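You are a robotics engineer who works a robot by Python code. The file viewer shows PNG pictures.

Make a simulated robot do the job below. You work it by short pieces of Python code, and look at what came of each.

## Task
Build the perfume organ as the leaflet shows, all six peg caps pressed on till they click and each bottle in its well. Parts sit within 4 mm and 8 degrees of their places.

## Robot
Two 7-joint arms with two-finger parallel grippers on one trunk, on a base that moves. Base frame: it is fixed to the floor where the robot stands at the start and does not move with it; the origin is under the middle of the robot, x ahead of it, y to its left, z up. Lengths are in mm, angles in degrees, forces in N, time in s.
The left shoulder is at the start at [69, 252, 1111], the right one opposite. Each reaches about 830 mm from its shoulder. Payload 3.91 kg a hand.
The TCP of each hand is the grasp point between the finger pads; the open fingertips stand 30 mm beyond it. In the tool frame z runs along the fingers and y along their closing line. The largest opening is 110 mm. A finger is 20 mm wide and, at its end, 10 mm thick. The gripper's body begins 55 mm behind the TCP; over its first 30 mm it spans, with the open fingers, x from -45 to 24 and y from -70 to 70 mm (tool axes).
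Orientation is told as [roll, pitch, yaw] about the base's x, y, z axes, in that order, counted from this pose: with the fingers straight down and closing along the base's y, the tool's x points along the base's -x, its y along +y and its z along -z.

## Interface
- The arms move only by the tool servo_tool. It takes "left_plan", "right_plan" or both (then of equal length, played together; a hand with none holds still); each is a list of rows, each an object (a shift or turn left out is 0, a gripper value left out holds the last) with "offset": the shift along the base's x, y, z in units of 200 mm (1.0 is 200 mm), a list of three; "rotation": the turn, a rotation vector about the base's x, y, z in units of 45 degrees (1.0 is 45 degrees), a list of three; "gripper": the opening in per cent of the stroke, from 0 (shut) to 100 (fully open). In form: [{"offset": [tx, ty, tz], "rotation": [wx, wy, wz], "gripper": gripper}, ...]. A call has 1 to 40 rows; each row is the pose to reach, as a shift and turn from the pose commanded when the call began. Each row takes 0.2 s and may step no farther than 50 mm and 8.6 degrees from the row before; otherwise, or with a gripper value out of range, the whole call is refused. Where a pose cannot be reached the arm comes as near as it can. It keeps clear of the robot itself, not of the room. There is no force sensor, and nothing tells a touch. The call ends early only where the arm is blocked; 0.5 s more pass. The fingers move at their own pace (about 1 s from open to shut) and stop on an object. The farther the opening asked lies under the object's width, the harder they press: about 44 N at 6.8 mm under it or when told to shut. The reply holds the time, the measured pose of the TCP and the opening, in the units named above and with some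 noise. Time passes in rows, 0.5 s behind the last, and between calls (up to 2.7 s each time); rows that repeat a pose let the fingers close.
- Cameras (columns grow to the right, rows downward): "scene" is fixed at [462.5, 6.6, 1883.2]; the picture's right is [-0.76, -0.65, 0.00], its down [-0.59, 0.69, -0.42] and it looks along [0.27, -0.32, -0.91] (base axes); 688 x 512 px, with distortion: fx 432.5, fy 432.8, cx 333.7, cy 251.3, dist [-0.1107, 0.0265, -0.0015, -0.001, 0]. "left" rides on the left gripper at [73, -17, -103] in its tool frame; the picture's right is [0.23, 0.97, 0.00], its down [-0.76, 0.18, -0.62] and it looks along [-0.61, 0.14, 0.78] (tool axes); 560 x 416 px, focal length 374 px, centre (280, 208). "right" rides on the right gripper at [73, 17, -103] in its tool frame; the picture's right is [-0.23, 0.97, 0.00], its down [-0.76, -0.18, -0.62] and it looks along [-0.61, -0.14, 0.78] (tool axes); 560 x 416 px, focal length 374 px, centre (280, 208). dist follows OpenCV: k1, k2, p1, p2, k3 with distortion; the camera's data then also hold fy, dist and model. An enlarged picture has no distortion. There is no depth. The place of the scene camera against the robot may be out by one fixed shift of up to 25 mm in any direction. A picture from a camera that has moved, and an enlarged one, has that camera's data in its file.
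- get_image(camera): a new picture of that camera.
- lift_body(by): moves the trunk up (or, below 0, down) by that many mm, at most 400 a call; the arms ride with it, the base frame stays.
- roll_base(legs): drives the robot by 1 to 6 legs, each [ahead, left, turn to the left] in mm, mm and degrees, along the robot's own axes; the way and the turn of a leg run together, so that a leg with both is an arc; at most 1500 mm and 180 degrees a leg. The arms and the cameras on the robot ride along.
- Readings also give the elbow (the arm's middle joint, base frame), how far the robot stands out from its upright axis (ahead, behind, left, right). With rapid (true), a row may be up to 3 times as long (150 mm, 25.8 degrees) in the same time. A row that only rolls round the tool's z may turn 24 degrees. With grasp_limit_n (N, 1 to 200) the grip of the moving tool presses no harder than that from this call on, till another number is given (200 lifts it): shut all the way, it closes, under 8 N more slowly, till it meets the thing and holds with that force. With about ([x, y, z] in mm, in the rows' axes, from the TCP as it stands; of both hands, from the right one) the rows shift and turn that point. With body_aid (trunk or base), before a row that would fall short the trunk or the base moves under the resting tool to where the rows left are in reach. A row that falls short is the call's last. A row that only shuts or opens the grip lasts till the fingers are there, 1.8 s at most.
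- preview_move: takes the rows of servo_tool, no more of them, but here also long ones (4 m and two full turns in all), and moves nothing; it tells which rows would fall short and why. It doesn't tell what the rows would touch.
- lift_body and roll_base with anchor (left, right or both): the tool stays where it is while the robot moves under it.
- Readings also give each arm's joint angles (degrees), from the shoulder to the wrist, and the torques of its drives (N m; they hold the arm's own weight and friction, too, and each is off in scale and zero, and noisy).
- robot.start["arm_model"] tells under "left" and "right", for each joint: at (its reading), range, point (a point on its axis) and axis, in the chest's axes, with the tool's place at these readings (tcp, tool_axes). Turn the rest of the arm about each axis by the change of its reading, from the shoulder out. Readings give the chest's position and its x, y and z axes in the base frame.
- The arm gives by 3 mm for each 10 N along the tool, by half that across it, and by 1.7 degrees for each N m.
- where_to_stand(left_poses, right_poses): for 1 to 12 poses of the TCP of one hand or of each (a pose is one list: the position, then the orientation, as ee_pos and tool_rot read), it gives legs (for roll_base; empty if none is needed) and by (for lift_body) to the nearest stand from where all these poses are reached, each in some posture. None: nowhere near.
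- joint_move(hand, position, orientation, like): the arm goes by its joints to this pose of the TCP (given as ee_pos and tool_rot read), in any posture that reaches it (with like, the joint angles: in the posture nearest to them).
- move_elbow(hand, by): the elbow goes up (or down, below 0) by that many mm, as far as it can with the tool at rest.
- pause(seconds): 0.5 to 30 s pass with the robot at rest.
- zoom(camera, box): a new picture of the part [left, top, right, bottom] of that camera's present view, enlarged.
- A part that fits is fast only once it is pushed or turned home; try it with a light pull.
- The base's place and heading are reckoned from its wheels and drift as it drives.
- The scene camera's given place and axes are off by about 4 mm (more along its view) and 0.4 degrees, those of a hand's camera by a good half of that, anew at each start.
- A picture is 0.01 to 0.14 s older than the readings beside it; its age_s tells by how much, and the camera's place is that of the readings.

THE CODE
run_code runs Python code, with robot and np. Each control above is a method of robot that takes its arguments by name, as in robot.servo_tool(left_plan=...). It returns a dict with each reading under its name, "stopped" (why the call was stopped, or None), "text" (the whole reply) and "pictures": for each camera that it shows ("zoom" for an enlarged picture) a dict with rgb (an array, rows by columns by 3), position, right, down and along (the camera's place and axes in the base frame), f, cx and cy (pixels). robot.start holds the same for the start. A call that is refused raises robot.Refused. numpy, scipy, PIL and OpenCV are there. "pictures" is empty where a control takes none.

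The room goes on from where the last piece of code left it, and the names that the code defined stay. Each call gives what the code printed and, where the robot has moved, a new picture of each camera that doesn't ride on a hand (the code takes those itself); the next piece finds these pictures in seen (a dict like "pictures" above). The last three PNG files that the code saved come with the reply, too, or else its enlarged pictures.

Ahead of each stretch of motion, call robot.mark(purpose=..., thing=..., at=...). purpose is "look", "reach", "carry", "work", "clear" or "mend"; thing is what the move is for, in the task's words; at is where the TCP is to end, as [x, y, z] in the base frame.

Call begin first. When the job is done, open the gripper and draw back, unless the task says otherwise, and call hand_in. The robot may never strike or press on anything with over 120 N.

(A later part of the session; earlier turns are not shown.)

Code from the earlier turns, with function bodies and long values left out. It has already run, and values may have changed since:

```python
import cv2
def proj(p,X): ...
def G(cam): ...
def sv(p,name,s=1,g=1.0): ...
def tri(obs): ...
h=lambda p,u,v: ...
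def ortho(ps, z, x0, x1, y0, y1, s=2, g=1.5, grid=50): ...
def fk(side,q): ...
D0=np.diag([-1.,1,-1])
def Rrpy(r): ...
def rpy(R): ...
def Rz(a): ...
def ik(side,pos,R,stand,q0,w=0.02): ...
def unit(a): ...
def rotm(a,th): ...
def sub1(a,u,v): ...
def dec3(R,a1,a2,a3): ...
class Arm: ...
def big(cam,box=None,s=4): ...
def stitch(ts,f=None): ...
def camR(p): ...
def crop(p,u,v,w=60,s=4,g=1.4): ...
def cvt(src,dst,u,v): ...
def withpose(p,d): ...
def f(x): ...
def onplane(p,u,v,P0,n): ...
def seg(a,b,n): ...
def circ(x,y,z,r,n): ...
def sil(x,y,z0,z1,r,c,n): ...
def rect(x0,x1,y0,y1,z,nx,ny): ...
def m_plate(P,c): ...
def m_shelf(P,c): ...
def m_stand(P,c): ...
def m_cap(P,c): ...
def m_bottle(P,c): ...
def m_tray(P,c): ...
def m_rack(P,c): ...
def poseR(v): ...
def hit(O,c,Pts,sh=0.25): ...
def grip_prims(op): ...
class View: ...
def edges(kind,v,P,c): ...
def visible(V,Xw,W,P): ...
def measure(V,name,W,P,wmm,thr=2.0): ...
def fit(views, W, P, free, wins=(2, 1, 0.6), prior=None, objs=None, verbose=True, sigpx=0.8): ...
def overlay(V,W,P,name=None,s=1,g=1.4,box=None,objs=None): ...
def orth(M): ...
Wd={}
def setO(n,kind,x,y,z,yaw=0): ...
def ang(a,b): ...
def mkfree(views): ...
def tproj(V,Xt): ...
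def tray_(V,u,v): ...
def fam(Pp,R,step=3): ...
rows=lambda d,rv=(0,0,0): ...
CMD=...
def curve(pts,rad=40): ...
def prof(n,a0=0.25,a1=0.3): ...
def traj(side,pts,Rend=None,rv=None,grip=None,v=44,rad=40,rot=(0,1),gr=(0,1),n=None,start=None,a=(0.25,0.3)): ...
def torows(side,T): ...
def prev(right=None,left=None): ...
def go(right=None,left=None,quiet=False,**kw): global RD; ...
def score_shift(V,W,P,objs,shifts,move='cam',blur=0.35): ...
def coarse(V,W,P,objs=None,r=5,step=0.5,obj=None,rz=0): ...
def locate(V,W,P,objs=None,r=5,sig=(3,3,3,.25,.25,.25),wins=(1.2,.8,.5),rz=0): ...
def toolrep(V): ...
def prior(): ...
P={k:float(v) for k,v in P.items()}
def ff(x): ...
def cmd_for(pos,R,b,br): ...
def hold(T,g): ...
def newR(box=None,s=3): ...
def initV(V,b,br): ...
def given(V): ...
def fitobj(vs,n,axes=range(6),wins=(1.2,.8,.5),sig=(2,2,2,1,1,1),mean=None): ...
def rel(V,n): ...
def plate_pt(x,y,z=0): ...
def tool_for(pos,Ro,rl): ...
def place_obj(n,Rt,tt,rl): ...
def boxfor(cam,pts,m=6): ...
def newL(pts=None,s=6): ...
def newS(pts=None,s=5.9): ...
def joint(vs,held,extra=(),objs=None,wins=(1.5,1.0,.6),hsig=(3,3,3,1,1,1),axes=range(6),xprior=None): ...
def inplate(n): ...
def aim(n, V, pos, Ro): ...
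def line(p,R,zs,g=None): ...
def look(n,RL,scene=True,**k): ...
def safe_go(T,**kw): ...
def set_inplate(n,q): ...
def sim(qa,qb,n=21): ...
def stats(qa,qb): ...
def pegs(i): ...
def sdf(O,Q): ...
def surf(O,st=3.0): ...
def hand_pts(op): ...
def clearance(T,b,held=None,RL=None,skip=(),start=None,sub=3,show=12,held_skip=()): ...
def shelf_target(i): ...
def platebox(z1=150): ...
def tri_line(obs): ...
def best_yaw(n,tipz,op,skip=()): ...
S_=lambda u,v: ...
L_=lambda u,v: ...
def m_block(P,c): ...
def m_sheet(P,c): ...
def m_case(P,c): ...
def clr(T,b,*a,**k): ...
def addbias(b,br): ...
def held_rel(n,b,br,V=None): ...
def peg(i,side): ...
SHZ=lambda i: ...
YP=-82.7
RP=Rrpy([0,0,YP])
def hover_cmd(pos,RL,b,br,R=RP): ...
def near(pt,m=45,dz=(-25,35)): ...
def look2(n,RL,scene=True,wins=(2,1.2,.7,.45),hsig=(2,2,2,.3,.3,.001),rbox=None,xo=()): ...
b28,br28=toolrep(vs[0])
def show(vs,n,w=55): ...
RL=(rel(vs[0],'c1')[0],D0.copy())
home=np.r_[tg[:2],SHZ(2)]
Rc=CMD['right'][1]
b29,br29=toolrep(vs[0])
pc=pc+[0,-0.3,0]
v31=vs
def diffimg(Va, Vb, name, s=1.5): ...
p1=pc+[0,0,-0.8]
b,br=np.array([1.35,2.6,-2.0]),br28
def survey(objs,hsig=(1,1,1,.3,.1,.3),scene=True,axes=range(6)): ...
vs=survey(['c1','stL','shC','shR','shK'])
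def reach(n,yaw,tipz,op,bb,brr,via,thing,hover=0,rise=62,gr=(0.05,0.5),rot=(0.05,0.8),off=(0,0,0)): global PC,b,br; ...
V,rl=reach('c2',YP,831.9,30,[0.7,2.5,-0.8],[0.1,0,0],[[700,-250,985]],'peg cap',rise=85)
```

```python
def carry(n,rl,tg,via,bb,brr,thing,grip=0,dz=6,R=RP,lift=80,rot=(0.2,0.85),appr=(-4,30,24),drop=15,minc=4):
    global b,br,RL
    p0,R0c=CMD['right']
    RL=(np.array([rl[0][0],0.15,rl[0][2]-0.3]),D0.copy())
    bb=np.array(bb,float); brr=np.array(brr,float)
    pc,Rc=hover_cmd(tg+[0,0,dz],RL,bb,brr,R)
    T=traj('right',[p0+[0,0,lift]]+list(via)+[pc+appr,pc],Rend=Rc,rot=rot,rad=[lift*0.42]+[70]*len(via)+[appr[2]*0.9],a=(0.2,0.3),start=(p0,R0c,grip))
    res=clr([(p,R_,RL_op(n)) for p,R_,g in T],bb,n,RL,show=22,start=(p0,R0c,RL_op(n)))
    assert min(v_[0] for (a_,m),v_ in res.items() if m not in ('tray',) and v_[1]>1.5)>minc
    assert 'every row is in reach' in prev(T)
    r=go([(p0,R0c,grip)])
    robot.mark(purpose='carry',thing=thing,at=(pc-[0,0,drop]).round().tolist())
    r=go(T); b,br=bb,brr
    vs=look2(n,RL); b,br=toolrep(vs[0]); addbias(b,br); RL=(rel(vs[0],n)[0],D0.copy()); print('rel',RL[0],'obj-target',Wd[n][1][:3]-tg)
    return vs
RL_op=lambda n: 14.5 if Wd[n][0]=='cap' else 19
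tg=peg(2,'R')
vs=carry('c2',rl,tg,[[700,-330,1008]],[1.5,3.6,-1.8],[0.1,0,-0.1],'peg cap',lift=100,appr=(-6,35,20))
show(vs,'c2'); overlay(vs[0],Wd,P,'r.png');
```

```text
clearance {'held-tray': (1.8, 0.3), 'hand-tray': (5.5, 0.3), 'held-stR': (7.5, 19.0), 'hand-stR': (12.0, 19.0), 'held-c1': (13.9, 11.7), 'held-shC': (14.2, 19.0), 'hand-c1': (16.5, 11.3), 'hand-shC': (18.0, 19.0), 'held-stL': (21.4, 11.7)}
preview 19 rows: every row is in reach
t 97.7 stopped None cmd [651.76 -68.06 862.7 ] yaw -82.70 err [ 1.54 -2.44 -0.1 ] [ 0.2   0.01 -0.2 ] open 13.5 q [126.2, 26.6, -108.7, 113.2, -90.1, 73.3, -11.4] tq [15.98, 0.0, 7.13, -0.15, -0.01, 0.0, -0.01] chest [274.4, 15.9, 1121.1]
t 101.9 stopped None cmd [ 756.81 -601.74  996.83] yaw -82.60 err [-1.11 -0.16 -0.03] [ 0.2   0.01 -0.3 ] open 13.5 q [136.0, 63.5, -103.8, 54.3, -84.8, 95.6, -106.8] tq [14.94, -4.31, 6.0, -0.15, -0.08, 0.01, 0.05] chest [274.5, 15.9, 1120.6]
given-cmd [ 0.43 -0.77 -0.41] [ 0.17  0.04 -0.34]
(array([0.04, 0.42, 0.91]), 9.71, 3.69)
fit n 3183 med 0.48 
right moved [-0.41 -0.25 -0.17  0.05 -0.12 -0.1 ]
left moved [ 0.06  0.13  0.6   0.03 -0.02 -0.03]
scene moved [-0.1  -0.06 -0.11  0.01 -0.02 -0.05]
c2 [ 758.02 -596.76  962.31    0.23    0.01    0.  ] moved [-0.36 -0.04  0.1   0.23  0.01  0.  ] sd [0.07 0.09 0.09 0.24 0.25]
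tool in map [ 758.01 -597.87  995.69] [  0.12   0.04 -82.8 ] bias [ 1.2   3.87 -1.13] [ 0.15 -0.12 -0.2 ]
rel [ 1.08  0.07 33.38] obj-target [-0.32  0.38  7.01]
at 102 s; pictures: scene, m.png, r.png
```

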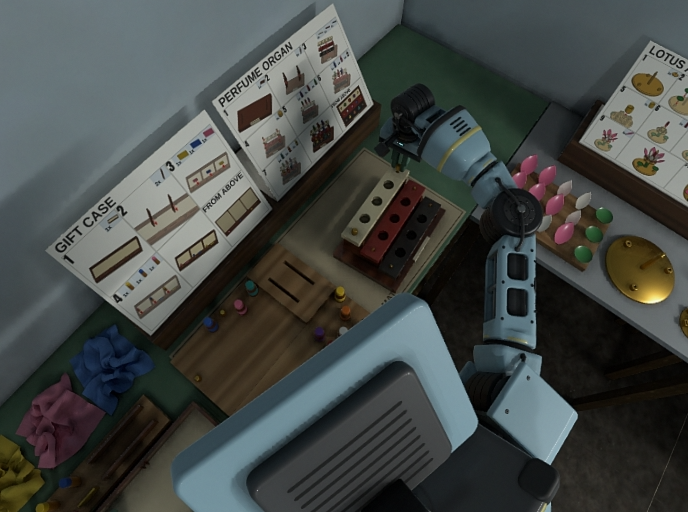

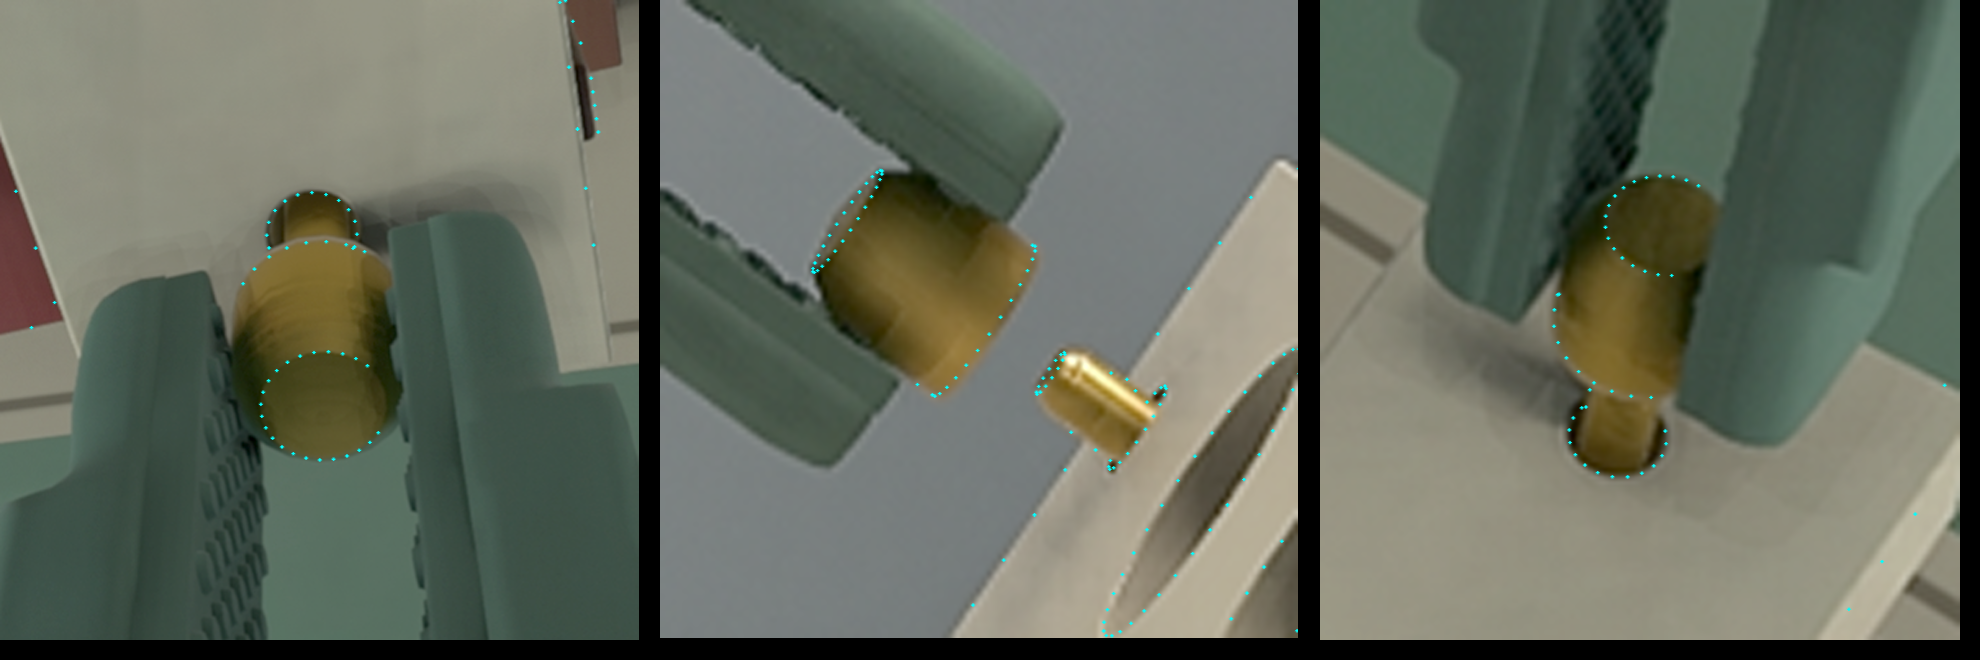

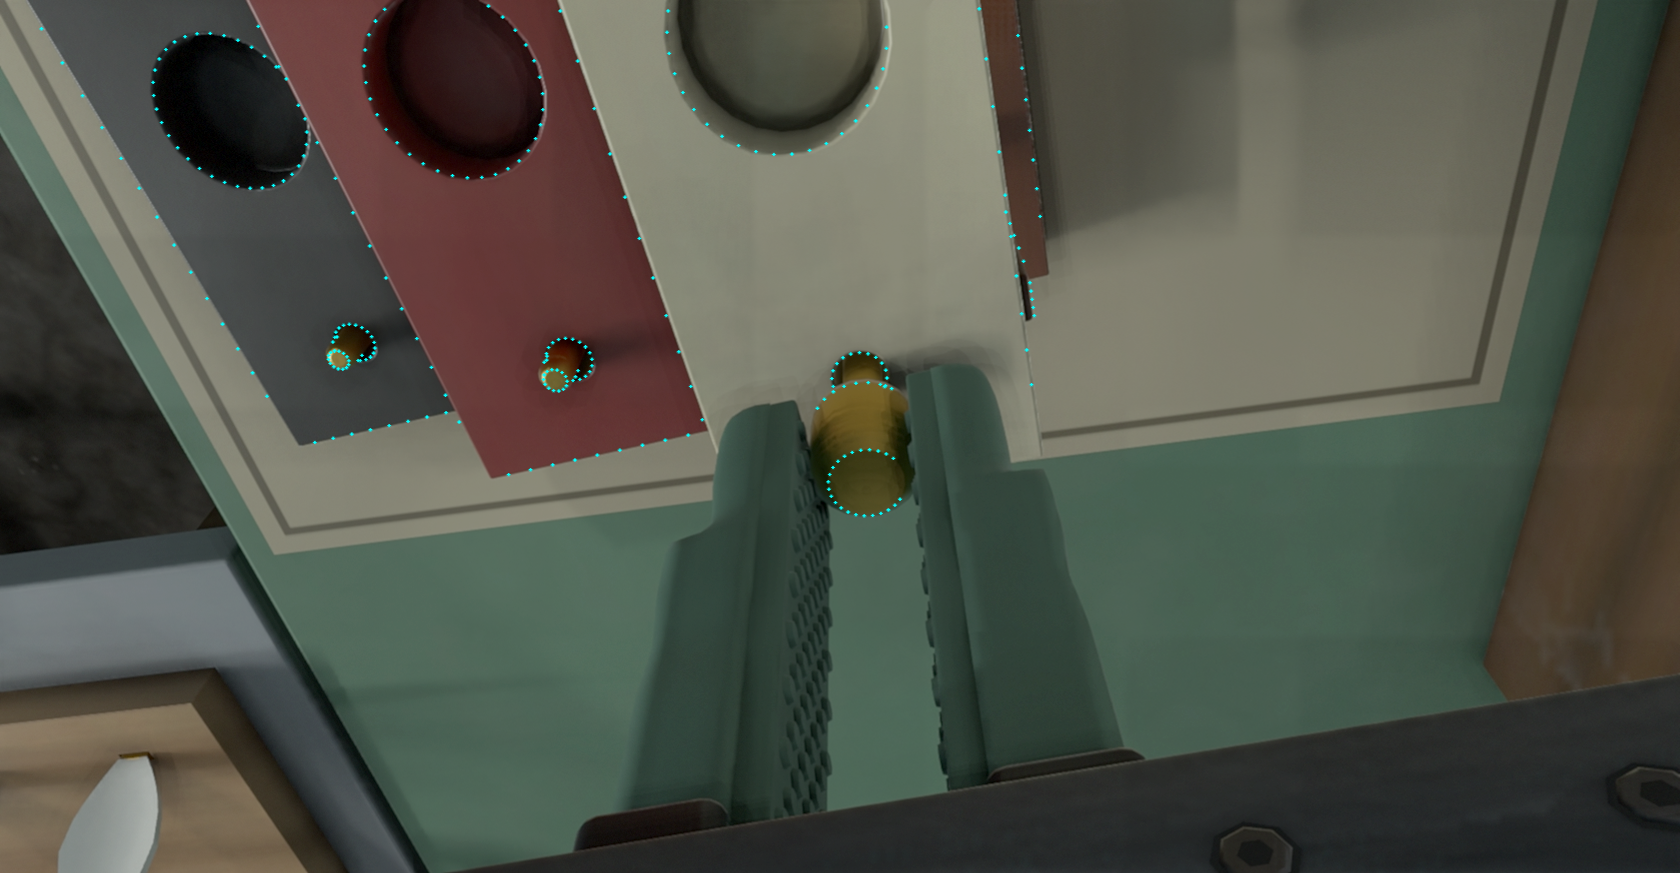

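```python
home=np.r_[tg[:2],SHZ(2)]; Rc=CMD['right'][1].copy()
pc=CMD['right'][0]+home-Wd['c2'][1][:3]
robot.mark(purpose='work',thing='peg cap',at=pc.round().tolist())
r=go(line(pc,Rc,[12.5,10,7,4,1.5]))
vs=look2('c2',RL); print('cap-home',Wd['c2'][1][:3]-home, 'rel',rel(vs[0],'c2')[0], toolrep(vs[0])); show(vs,'c2')
```

```text
t 103.1 stopped None cmd [ 757.12 -602.12  983.06] yaw -82.60 err [ 0.18 -0.68  1.24] [ 0.2   0.01 -0.3 ] open 13.5 q [134.4, 63.9, -103.8, 55.0, -84.6, 94.0, -106.5] tq [13.05, -3.55, 5.76, 0.05, 0.08, -0.12, 0.02] chest [274.4, 16.0, 1120.6]
given-cmd [ 0.82 -0.31  1.1 ] [ 0.05 -0.05 -0.3 ]
(array([-0.41,  0.92,  0.7 ]), 9.5, 3.73)
fit n 3111 med 0.49 
right moved [ 0.18  0.84 -1.22 -0.43  0.03 -0.19]
left moved [ 0.09  0.23  0.53  0.02 -0.01 -0.04]
scene moved [-0.04  0.11 -0.21 -0.   -0.   -0.02]
c2 [ 757.94 -595.88  949.29    0.19   -0.28    0.  ] moved [ 0.02  0.34  0.04  0.14 -0.16  0.  ] sd [0.07 0.09 0.1  0.24 0.26]
tool in map [ 757.79 -597.26  981.99] [  0.04  -0.39 -83.  ] bias [ 0.66  4.86 -1.07] [-0.28 -0.09 -0.4 ]
cap-home [-0.39  1.26  2.24] rel [ 1.58  0.3  32.69] (array([ 0.66,  4.86, -1.07]), array([-0.28, -0.09, -0.4 ]))
at 103 s; pictures: scene, m.png
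```

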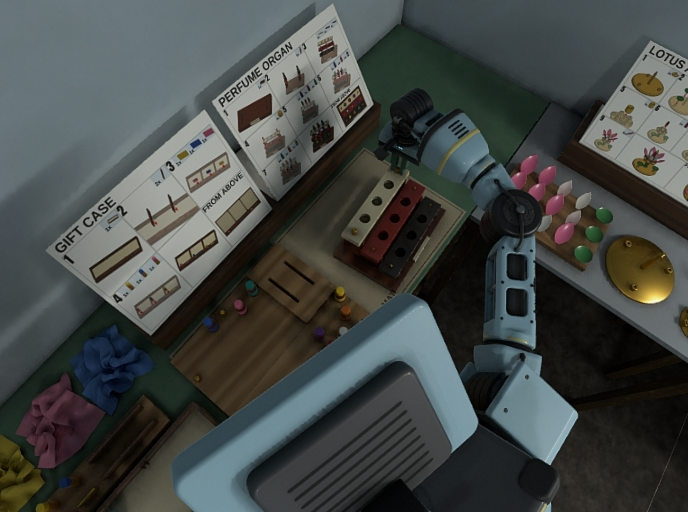

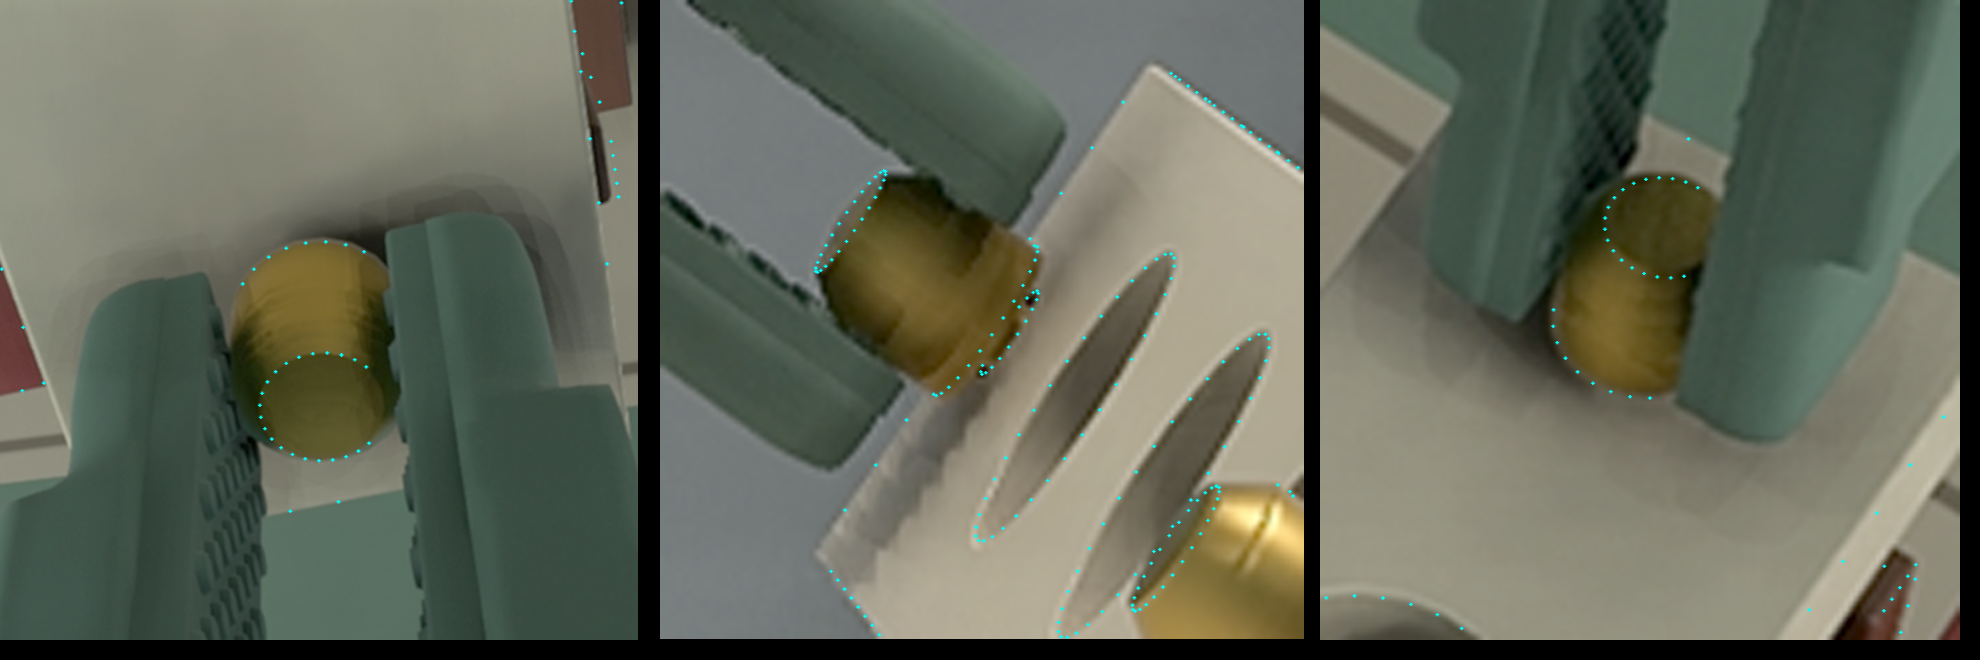

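```python
vs0=vs
r=go(line(pc,Rc,[-1.5,-4.5,-7,-8.5]))
vs=look2('c2',RL); print('cap-home',Wd['c2'][1][:3]-home, 'rel',rel(vs[0],'c2')[0], toolrep(vs[0])); show(vs,'c2')
```

```text
t 104.2 stopped None cmd [ 757.12 -602.12  973.06] yaw -82.60 err [-1.02  1.32 10.34] [-0.06 -0.32 -0.4 ] open 13.5 q [134.0, 63.9, -103.6, 55.1, -84.7, 93.5, -106.4] tq [5.43, -3.02, 1.78, 0.7, 0.34, -0.6, 0.04] chest [271.2, 16.9, 1121.1]
given-cmd [-0.89  1.65  9.7 ] [ 0.03 -0.2  -0.28]
(array([-2.69, -1.63,  3.06]), 5.98, 2.8)
fit n 2999 med 0.51 
right moved [ 2.41  0.76  3.65  0.2   0.25 -0.06]
left moved [-1.5   1.46  0.39 -0.04 -0.12 -0.04]
scene moved [-0.2  -0.23  0.12  0.01 -0.04 -0.08]
c2 [ 757.39 -598.26  943.86    0.03   -0.13    0.  ] moved [ 1.75  0.5   2.25 -0.02 -0.02  0.  ] sd [0.09 0.15 0.16 0.28 0.29]
tool in map [ 757.51 -598.74  978.38] [ -0.1    0.27 -82.87] bias [0.39 3.38 5.31] [ 0.35  0.13 -0.27]
cap-home [-0.94 -1.12 -3.19] rel [ 0.33 -0.   34.52] (array([0.39, 3.38, 5.31]), array([ 0.35,  0.13, -0.27]))
at 104 s; pictures: scene, m.png
```

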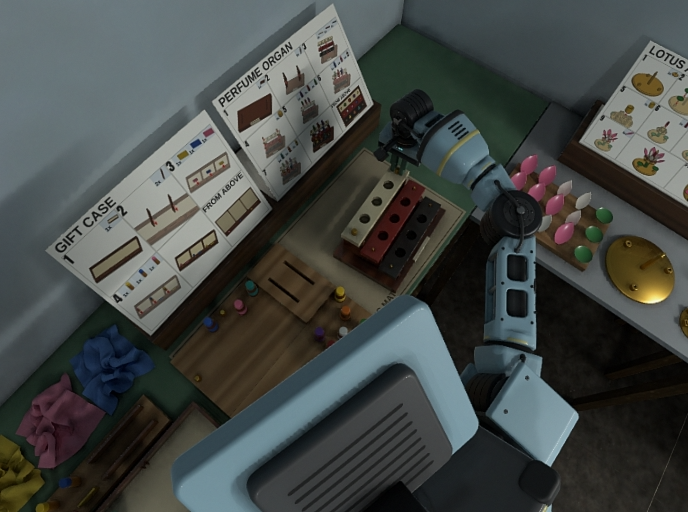

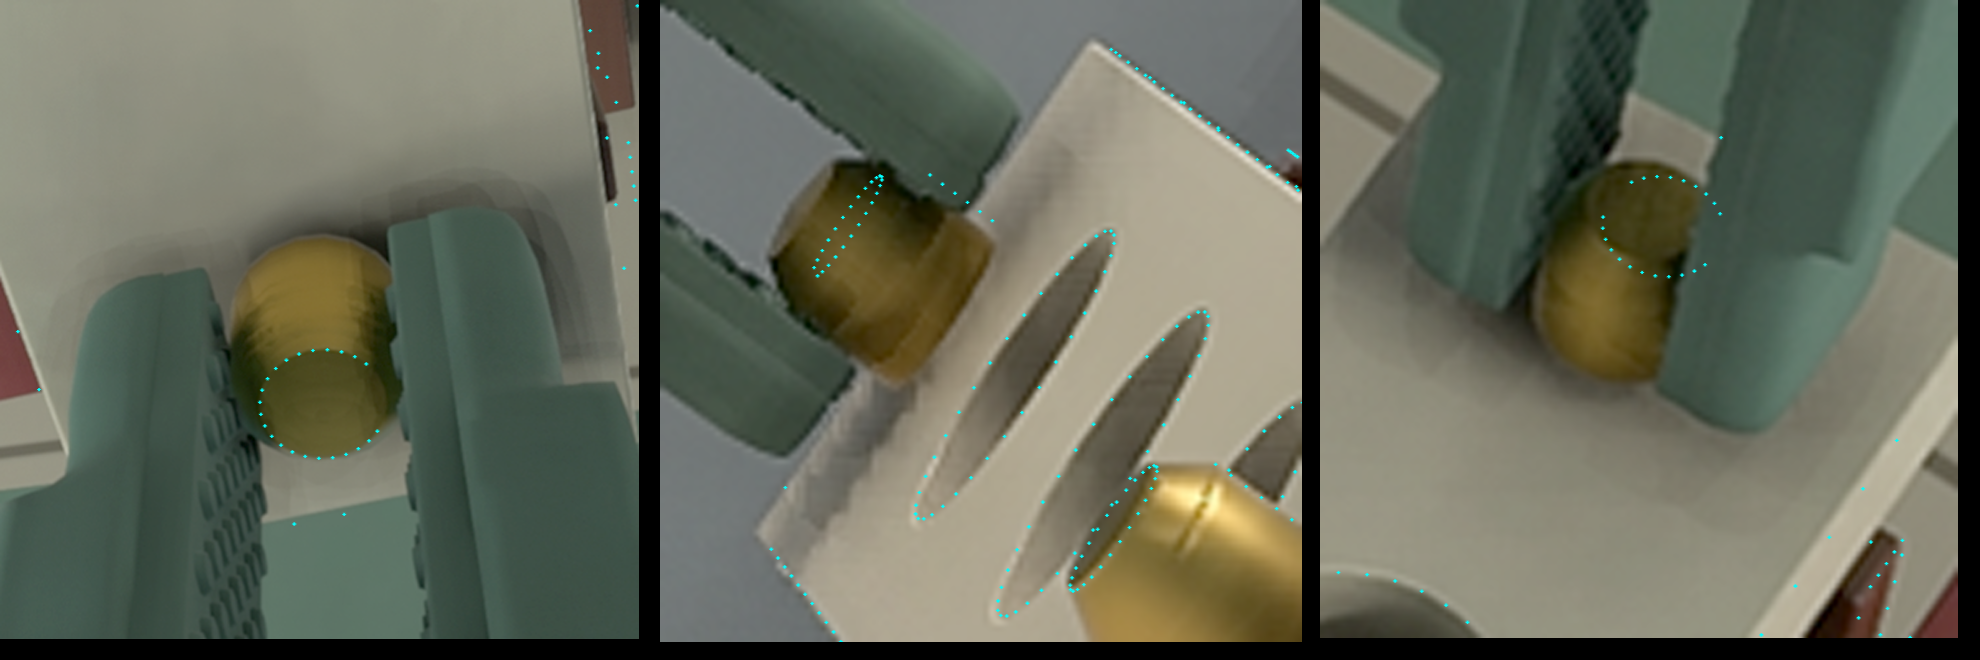

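```python
b0=b.copy(); b=b0+[-0.5,0.5,8.5]
vs=look2('c2',RL); print('cap-home',Wd['c2'][1][:3]-home, 'rel',rel(vs[0],'c2')[0], toolrep(vs[0])); show(vs,'c2')
b=b0
```

```text
given-cmd [-0.89  1.65  9.7 ] [ 0.03 -0.2  -0.28]
(array([0.54, 0.36, 0.91]), 9.62, 3.7)
fit n 3109 med 0.52 
right moved [-0.78  0.36 -0.35 -0.12 -0.24 -0.24]
left moved [-1.54  1.43  0.34 -0.04 -0.13 -0.04]
scene moved [-0.21 -0.22  0.11  0.01 -0.04 -0.09]
c2 [ 757.92 -596.05  947.85    0.16   -0.3     0.  ] moved [-0.45  0.23 -0.11  0.11 -0.18  0.  ] sd [0.07 0.09 0.1  0.24 0.26]
tool in map [ 757.7  -597.23  981.13] [  0.35  -0.11 -83.04] bias [0.57 4.89 8.07] [ 0.03 -0.36 -0.44]
cap-home [-0.41  1.09  0.8 ] rel [ 1.21  0.16 33.28] (array([0.57, 4.89, 8.07]), array([ 0.03, -0.36, -0.44]))
at 104 s; pictures: m.png
```

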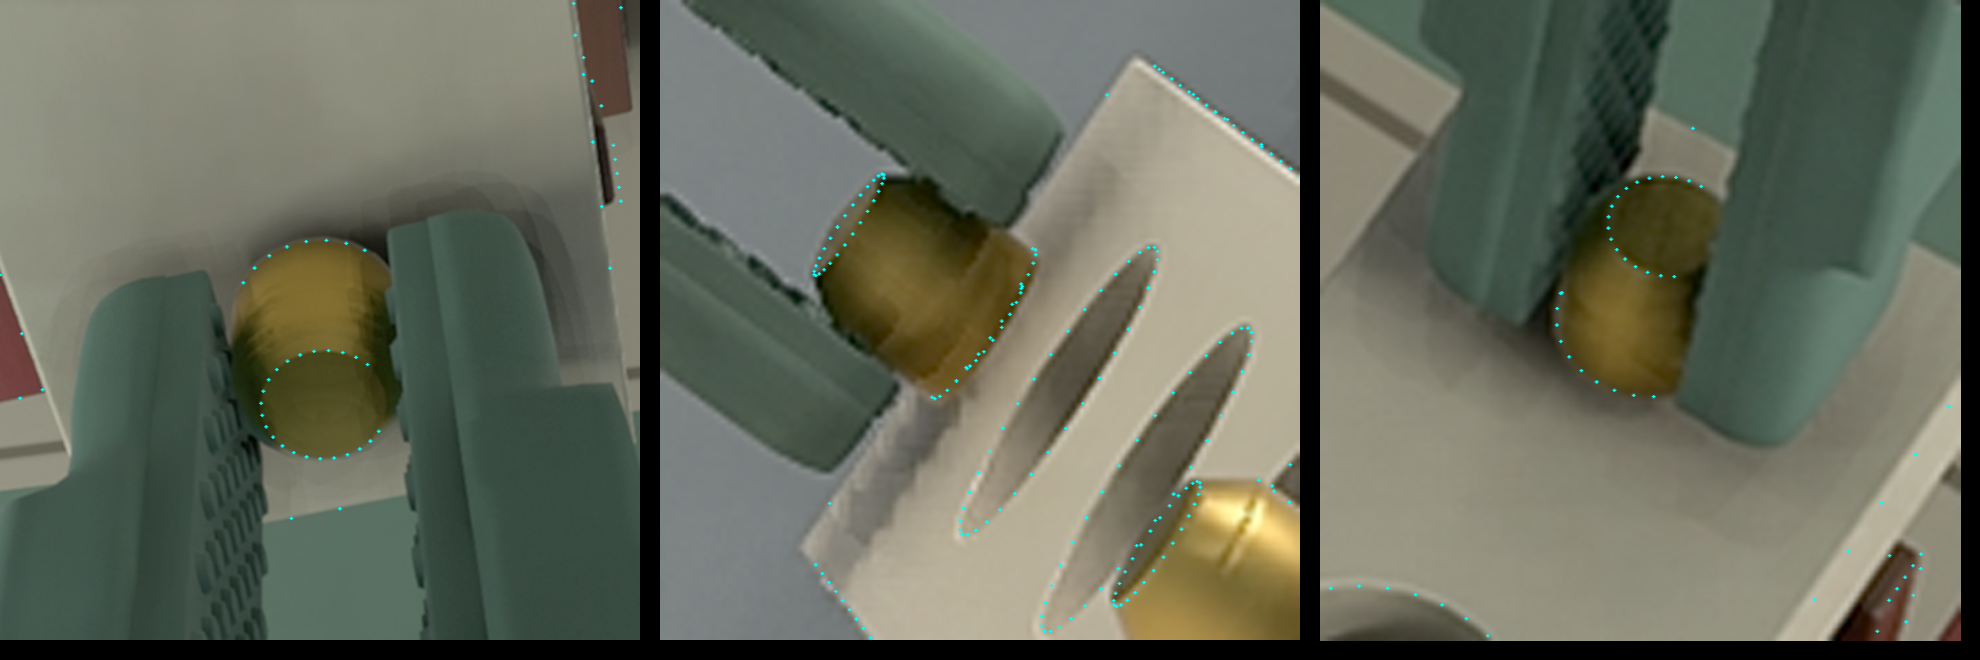

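```python
vsP=vs; seat=Wd['c2'][1].copy()
r=go(line(pc,Rc,[-3,1,3.3]))
vs=look2('c2',RL); print('cap-home',Wd['c2'][1][:3]-home, 'rel',rel(vs[0],'c2')[0], toolrep(vs[0])); show(vs,'c2')
diffimg(vs0[1],vs[1],'d.png')
```

```text
t 105.3 stopped None cmd [ 757.12 -602.12  984.86] yaw -82.60 err [-0.02 -0.88 -1.06] [ 0.07  0.2  -0.3 ] open 13.5 q [134.2, 63.8, -103.4, 54.9, -84.8, 94.1, -106.4] tq [16.29, -5.2, 6.81, -0.1, 0.03, -0.26, 0.02] chest [273.2, 14.7, 1120.2]
given-cmd [ 0.5   0.58 -1.22] [ 0.15  0.12 -0.31]
(array([ 0.06,  0.53, -2.44]), 9.8, 3.69)
fit n 3106 med 0.57 
right moved [-0.36  0.37 -0.79 -0.17 -0.07 -0.17]
left moved [ 0.09  0.13  3.11  0.2  -0.07 -0.06]
scene moved [ 0.09 -0.41 -0.5   0.03 -0.02 -0.09]
c2 [ 758.12 -596.28  947.87    0.09   -0.31    0.  ] moved [-0.27  0.33 -0.04  0.04 -0.2   0.  ] sd [0.07 0.09 0.1  0.24 0.26]
tool in map [ 757.93 -597.66  980.72] [  0.17  -0.14 -82.97] bias [ 0.81  4.46 -4.14] [-0.02 -0.19 -0.37]
cap-home [-0.21  0.86  0.82] rel [ 1.42  0.26 32.85] (array([ 0.81,  4.46, -4.14]), array([-0.02, -0.19, -0.37]))
at 105 s; pictures: scene, m.png, d.png
```

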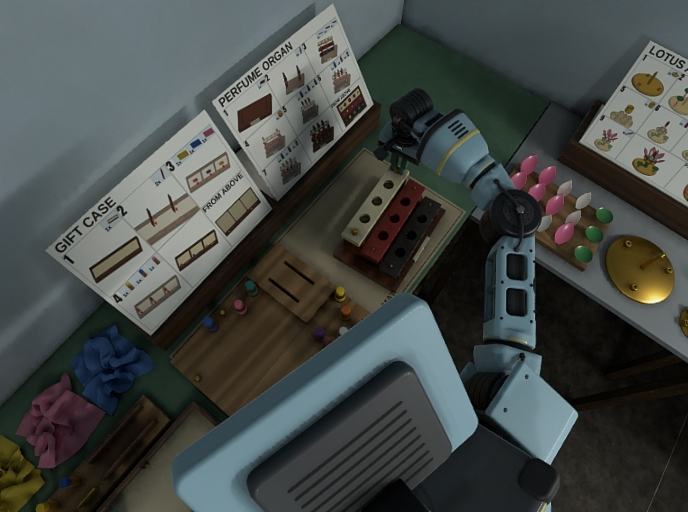

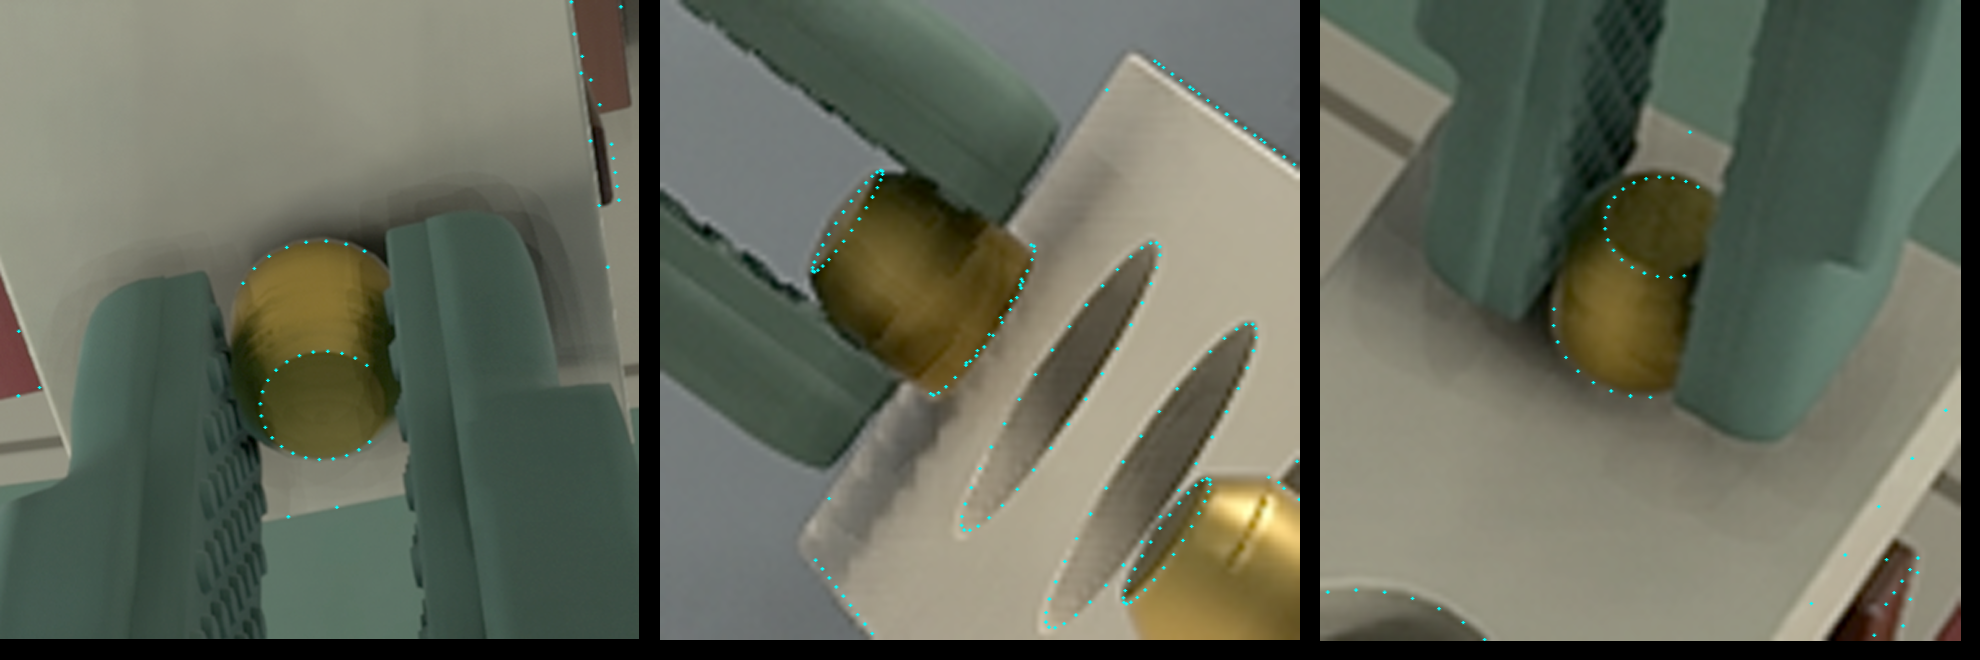

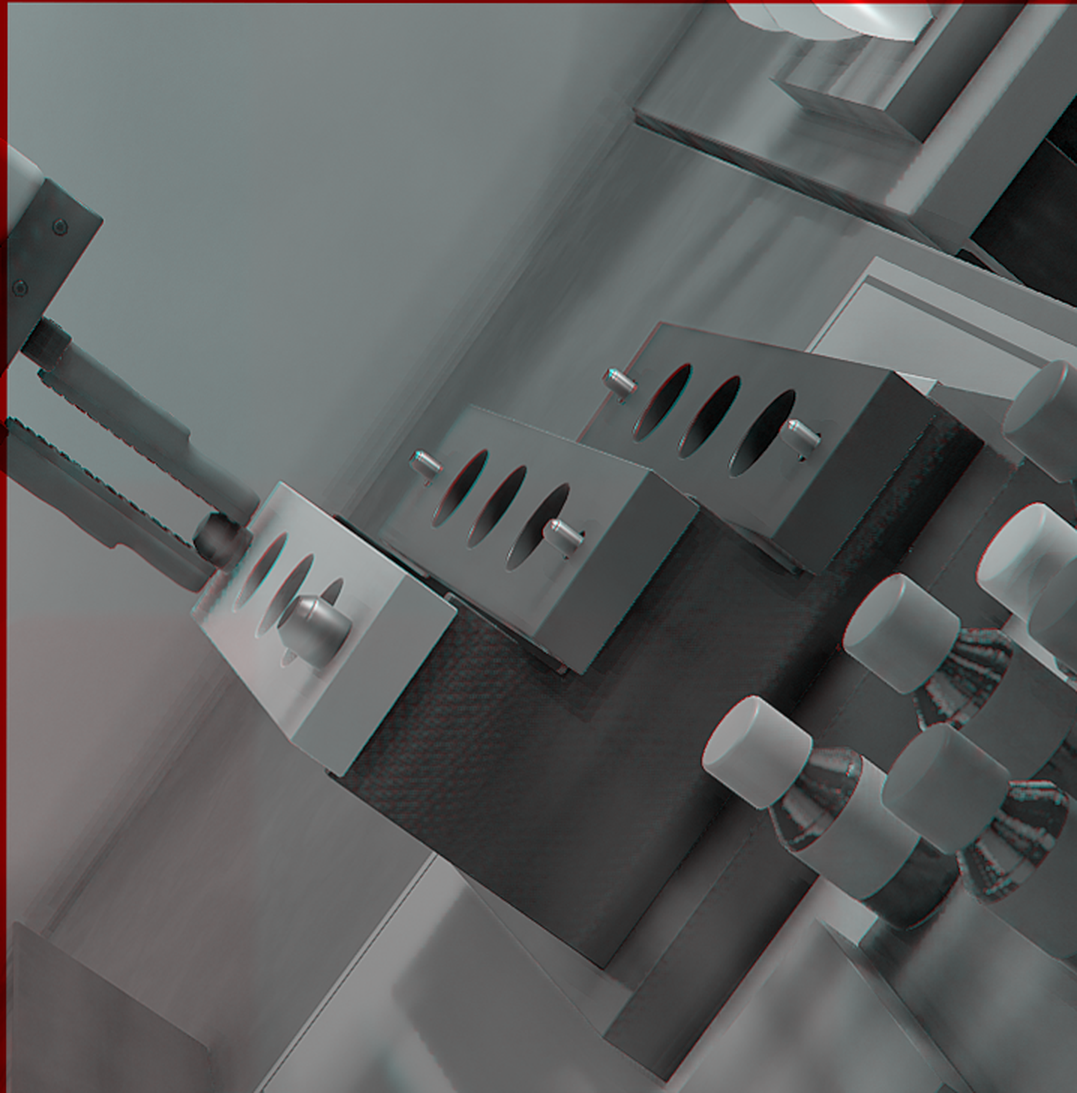

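```python
r=go(line(pc,Rc,[0.3]))
robot.mark(purpose='clear',thing='peg cap',at=(pc+[0,0,26]).round().tolist())
r=go([(pc+[0,0,0.3],Rc,23.),(pc+[0,0,8],Rc,23.),(pc+[0,0,26],Rc,23.)])
Wd['c2']=('cap',np.r_[seat[:2],SHZ(2)+0.85,0,0,0]); b=np.array([1.0,4.2,-1.1])
vs=survey(['c2'],axes=(0,1,2)); show(vs,'c2',w=90); print('cap-home',Wd['c2'][1][:3]-home)
print({k:v for k,v in P.items()})
for i in range(3): print(i,[inplate_ for inplate_ in pegs(i)])
```

```text
t 105.8 stopped None cmd [ 757.12 -602.12  981.86] yaw -82.60 err [0.38 0.22 0.54] [ 0.11 -0.1  -0.4 ] open 13.5 q [134.0, 64.0, -103.3, 55.1, -84.8, 93.9, -106.4] tq [13.65, -3.99, 6.17, 0.04, 0.13, -0.32, 0.0] chest [272.8, 15.0, 1120.4]
t 107.0 stopped None cmd [ 757.12 -602.12 1007.56] yaw -82.60 err [0.08 0.12 0.24] [ 0.11 -0.1   0.2 ] open 23.4 q [136.4, 63.2, -102.4, 53.7, -85.6, 97.0, -107.5] tq [14.45, -4.81, 5.89, -0.45, -0.07, 0.09, -0.04] chest [273.1, 15.1, 1120.3]
fit n 3217 med 0.52 
right moved [-0.65  1.66 -0.99 -0.41 -0.06  0.38]
left moved [-0.01  0.33  0.54  0.01 -0.01 -0.03]
scene moved [ 0.    0.18 -0.31 -0.    0.01 -0.01]
c2 [ 757.94 -596.41  947.84    0.      0.      0.  ] moved [ 0.02 -0.36 -0.06  0.    0.    0.  ] sd [0.04 0.07 0.09]
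cap-home [-0.39  0.72  0.79]
{'pD': 188.54973952276046, 'pW': 278.4700780595527, 'pT': 18.0, 'sl': 100.10777581721304, 'sw': 8.852594198455561, 'sx': -0.20514905949284826, 'hy': 104.51188148153871, 'hL': 248.47528231302533, 'hw': 49.71052282872839, 'ht': 15.383103786539802, 'hr': 4.10544148926125, 'wr': 13.563804586849685, 'wp': 57.73307735601139, 'sp': 54.78198607712166, 'st': 7.507278984579058, 'sh': np.float64(19.499658634687275), 'sd': 34.90311878370751, 'ph': 24.55794210363754, 'pr': 2.925853530042716, 'pr2': 2.052377091916334, 'tl': np.float64(99.18540656239297), 'td': np.float64(13.476330783015705), 'cr': 7.402535409350511, 'ch1': 11.5, 'cr2': 4.9834948261437075, 'ch': 13.665153532810608, 'br': 12.68444010291069, 'bl': 13.106501231857564, 'bl0': 13.089479307852676, 'bl1': 32.245434877695395, 'bc': 9.792011090420628, 'bc0': 44.037315967333356, 'bh': 59.76816764262635, 'tD': 337.99366761958237, 'tW': 398.12426342411976, 'kD': 196.9024653339721, 'kW': 121.1334464580182, 'tenon': 1}
0 [array([ 622.76, -403.87,  885.85]), array([ 649.58, -611.24,  885.66])]
1 [array([ 676.95, -396.31,  920.86]), array([ 703.96, -604.19,  920.48])]
2 [array([ 731.14, -388.75,  955.86]), array([ 758.33, -597.14,  955.31])]
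at 107 s; pictures: scene, m.png
```

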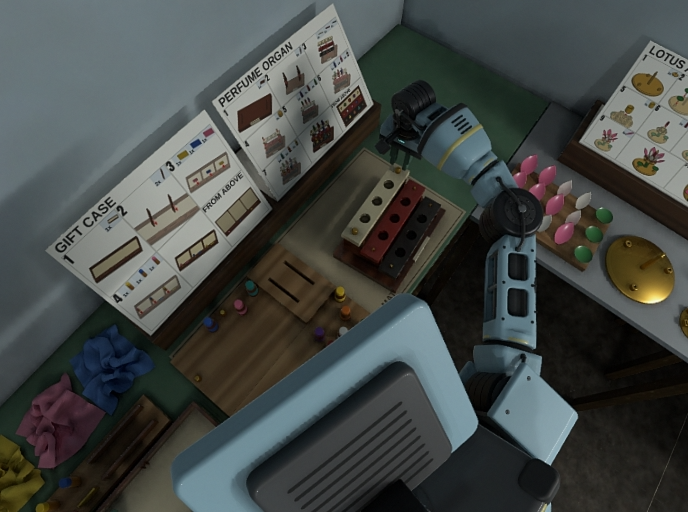

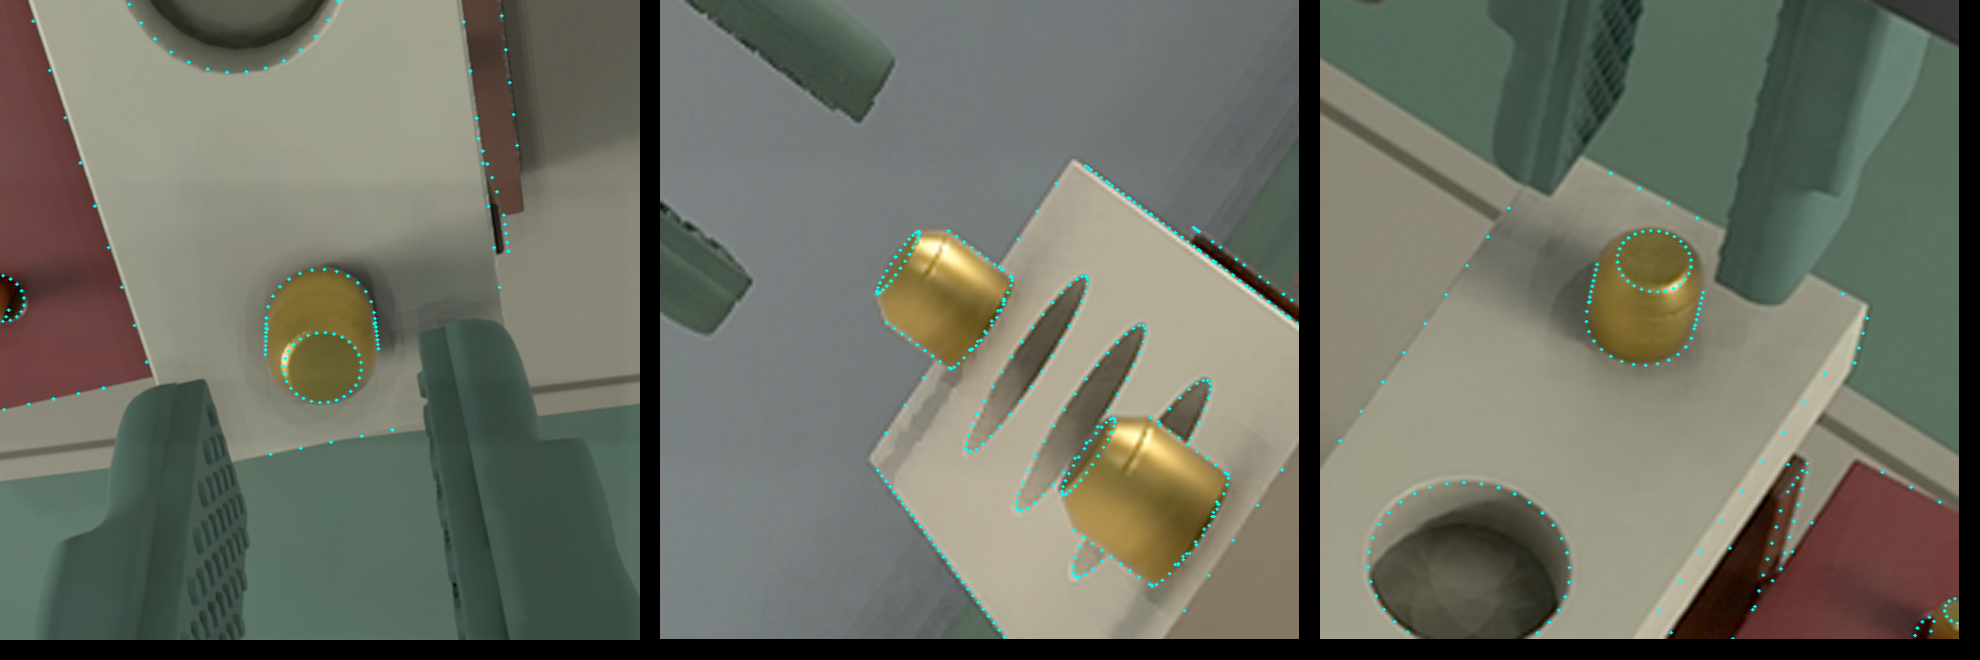

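```python
old={n:Wd[n][1].copy() for n in ('stL','stR')}
joint(vs,['stR','stL'],wins=(1.2,.7,.45),hsig=(1,1,1,.3,.1,.3),axes=(0,1,5))
for i in range(3): print(i,pegs(i))
print(Wd['c1'],Wd['c2'])
best_yaw('c3',831.7,20)
for yaw in (-10,-5,2,8,15):
    pc_,Rc_=cmd_for(np.r_[Wd['c3'][1][:2]+[0,-0.7],861.7],Rrpy([0,0,yaw]),np.array([1,2.5,-0.8]),np.zeros(3))
    T=traj('right',[[790,-330,1015],pc_+[0,0,95],pc_],Rend=Rc_,grip=20,gr=(0.05,.5),rot=(0.1,0.75),rad=[60,25],a=(0.2,0.3))
    print(yaw); res=clr(T,np.array([1,2.5,-0.8]),show=22); prev(T)
```

```text
fit n 3215 med 0.5 
right moved [ 0.01  0.11 -0.11 -0.04 -0.01 -0.04]
left moved [ 0.02  0.08  0.08  0.    0.   -0.  ]
scene moved [ 0.05  0.11 -0.29 -0.01 -0.   -0.  ]
stR [ 703.74 -603.65  841.52   -0.09    0.08    7.57] moved [-0.12  0.68  0.    0.    0.    0.24] sd [0.04 0.06 0.09]
stL [ 677.26 -397.19  841.9    -0.52   -0.11    7.4 ] moved [ 0.07 -0.19  0.    0.    0.   -0.21] sd [0.04 0.09 0.1 ]
0 [array([ 622.8 , -403.86,  885.85]), array([ 649.49, -610.79,  885.66])]
1 [array([ 677.02, -396.5 ,  920.86]), array([ 703.84, -603.51,  920.48])]
2 [array([ 731.24, -389.14,  955.86]), array([ 758.18, -596.23,  955.31])]
('cap', array([ 731.34, -388.93,  947.95,    0.  ,    0.  ,    0.  ])) ('cap', array([ 757.94, -596.41,  947.84,    0.  ,    0.  ,    0.  ]))
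c3 -180:3 -170:4 -160:3 -150:2 -140:2 -130:5 -120:9 -110:13 -100:16 -90:15 -80:11 -70:9 -60:8 -50:10 -40:9 -30:5 -20:2 -10:2 0:3 10:4
-10
clearance {'hand-c3': (2.1, 19.0), 'hand-blue': (2.4, 19.0), 'hand-leaflet': (3.1, 19.0), 'hand-tray': (3.4, 19.0), 'hand-holder': (7.4, 19.0), 'hand-pink': (8.5, 19.0), 'hand-c2': (16.0, 1.3)}
preview 19 rows: every row is in reach
-5
clearance {'hand-c3': (2.1, 18.0), 'hand-blue': (2.9, 19.0), 'hand-tray': (3.4, 19.0), 'hand-holder': (7.4, 19.0), 'hand-leaflet': (7.9, 19.0), 'hand-pink': (9.5, 19.0), 'hand-c2': (16.0, 1.3)}
preview 19 rows: every row is in reach
2
clearance {'hand-c3': (2.1, 19.0), 'hand-tray': (3.4, 20.0), 'hand-blue': (3.9, 20.0), 'hand-holder': (8.0, 20.0), 'hand-leaflet': (10.6, 20.0), 'hand-pink': (11.4, 20.0), 'hand-c2': (16.0, 1.3)}
preview 20 rows: every row is in reach
8
clearance {'hand-c3': (2.1, 22.0), 'hand-tray': (3.4, 22.0), 'hand-blue': (4.3, 22.0), 'hand-holder': (7.4, 22.0), 'hand-leaflet': (8.5, 22.0), 'hand-pink': (13.5, 22.0), 'hand-c2': (16.1, 1.3)}
preview 22 rows: every row is in reach
15
clearance {'hand-c3': (2.1, 23.0), 'hand-leaflet': (2.7, 23.0), 'hand-tray': (3.4, 23.0), 'hand-blue': (4.2, 23.0), 'hand-holder': (7.4, 23.0), 'hand-c2': (16.0, 1.7), 'hand-pink': (16.3, 23.0)}
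preview 23 rows: every row is in reach
at 107 s; pictures: scene
```

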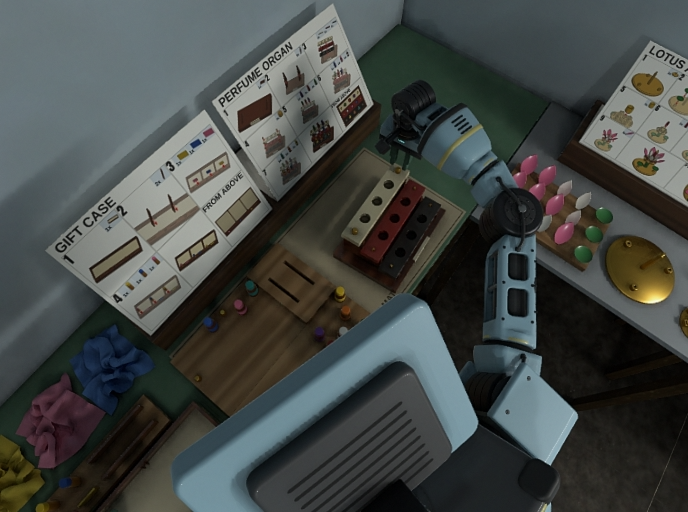

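```python
V,rl=reach('c3',2,831.7,20,[1,2.5,-0.8],[0,0,0],[[790,-330,1015]],'peg cap',hover=34,rise=100,rot=(0.1,0.75),off=(0,-0.7,0))
print(b,br)
```

```text
clearance {'hand-blue': (8.8, 20.0), 'hand-pink': (14.0, 20.0), 'hand-c2': (16.0, 1.3)}
preview 20 rows: every row is in reach
t 111.5 stopped None cmd [869.35 -56.27 896.5 ] yaw 2.00 err [ 0.75 -1.23 -0.9 ] [-0.  -0.  -0.3] open 20.5 q [121.3, 6.4, -100.2, 49.8, -81.8, 83.9, -138.8] tq [21.32, 1.07, 5.41, -0.69, -0.1, -0.08, 0.02] chest [273.1, 15.2, 1116.1]
given-cmd [ 0.13 -1.2  -1.74] [-0.01  0.04 -0.4 ]
fit n 516 med 0.54 {'0:tray': 16, '0:teal': 154, '0:pink': 149, '0:blue': 138, '0:c3': 59}
coarse (array([-0.99, -0.31, -0.42]), 8.77, 3.23) d [-0.27  0.02  0.39  0.01  0.28 -0.25] sd [0.07 0.08 0.05 0.02 0.03 0.01]
tool in map [869.53 -54.05 895.72] [0.02 0.28 1.75] bias [ 0.18  2.22 -0.78] [ 0.01  0.28 -0.25]
rel [-1.18  0.93 67.11]
[ 0.18  2.22 -0.78] [ 0.01  0.28 -0.25]
at 111 s; pictures: scene, r.png
```

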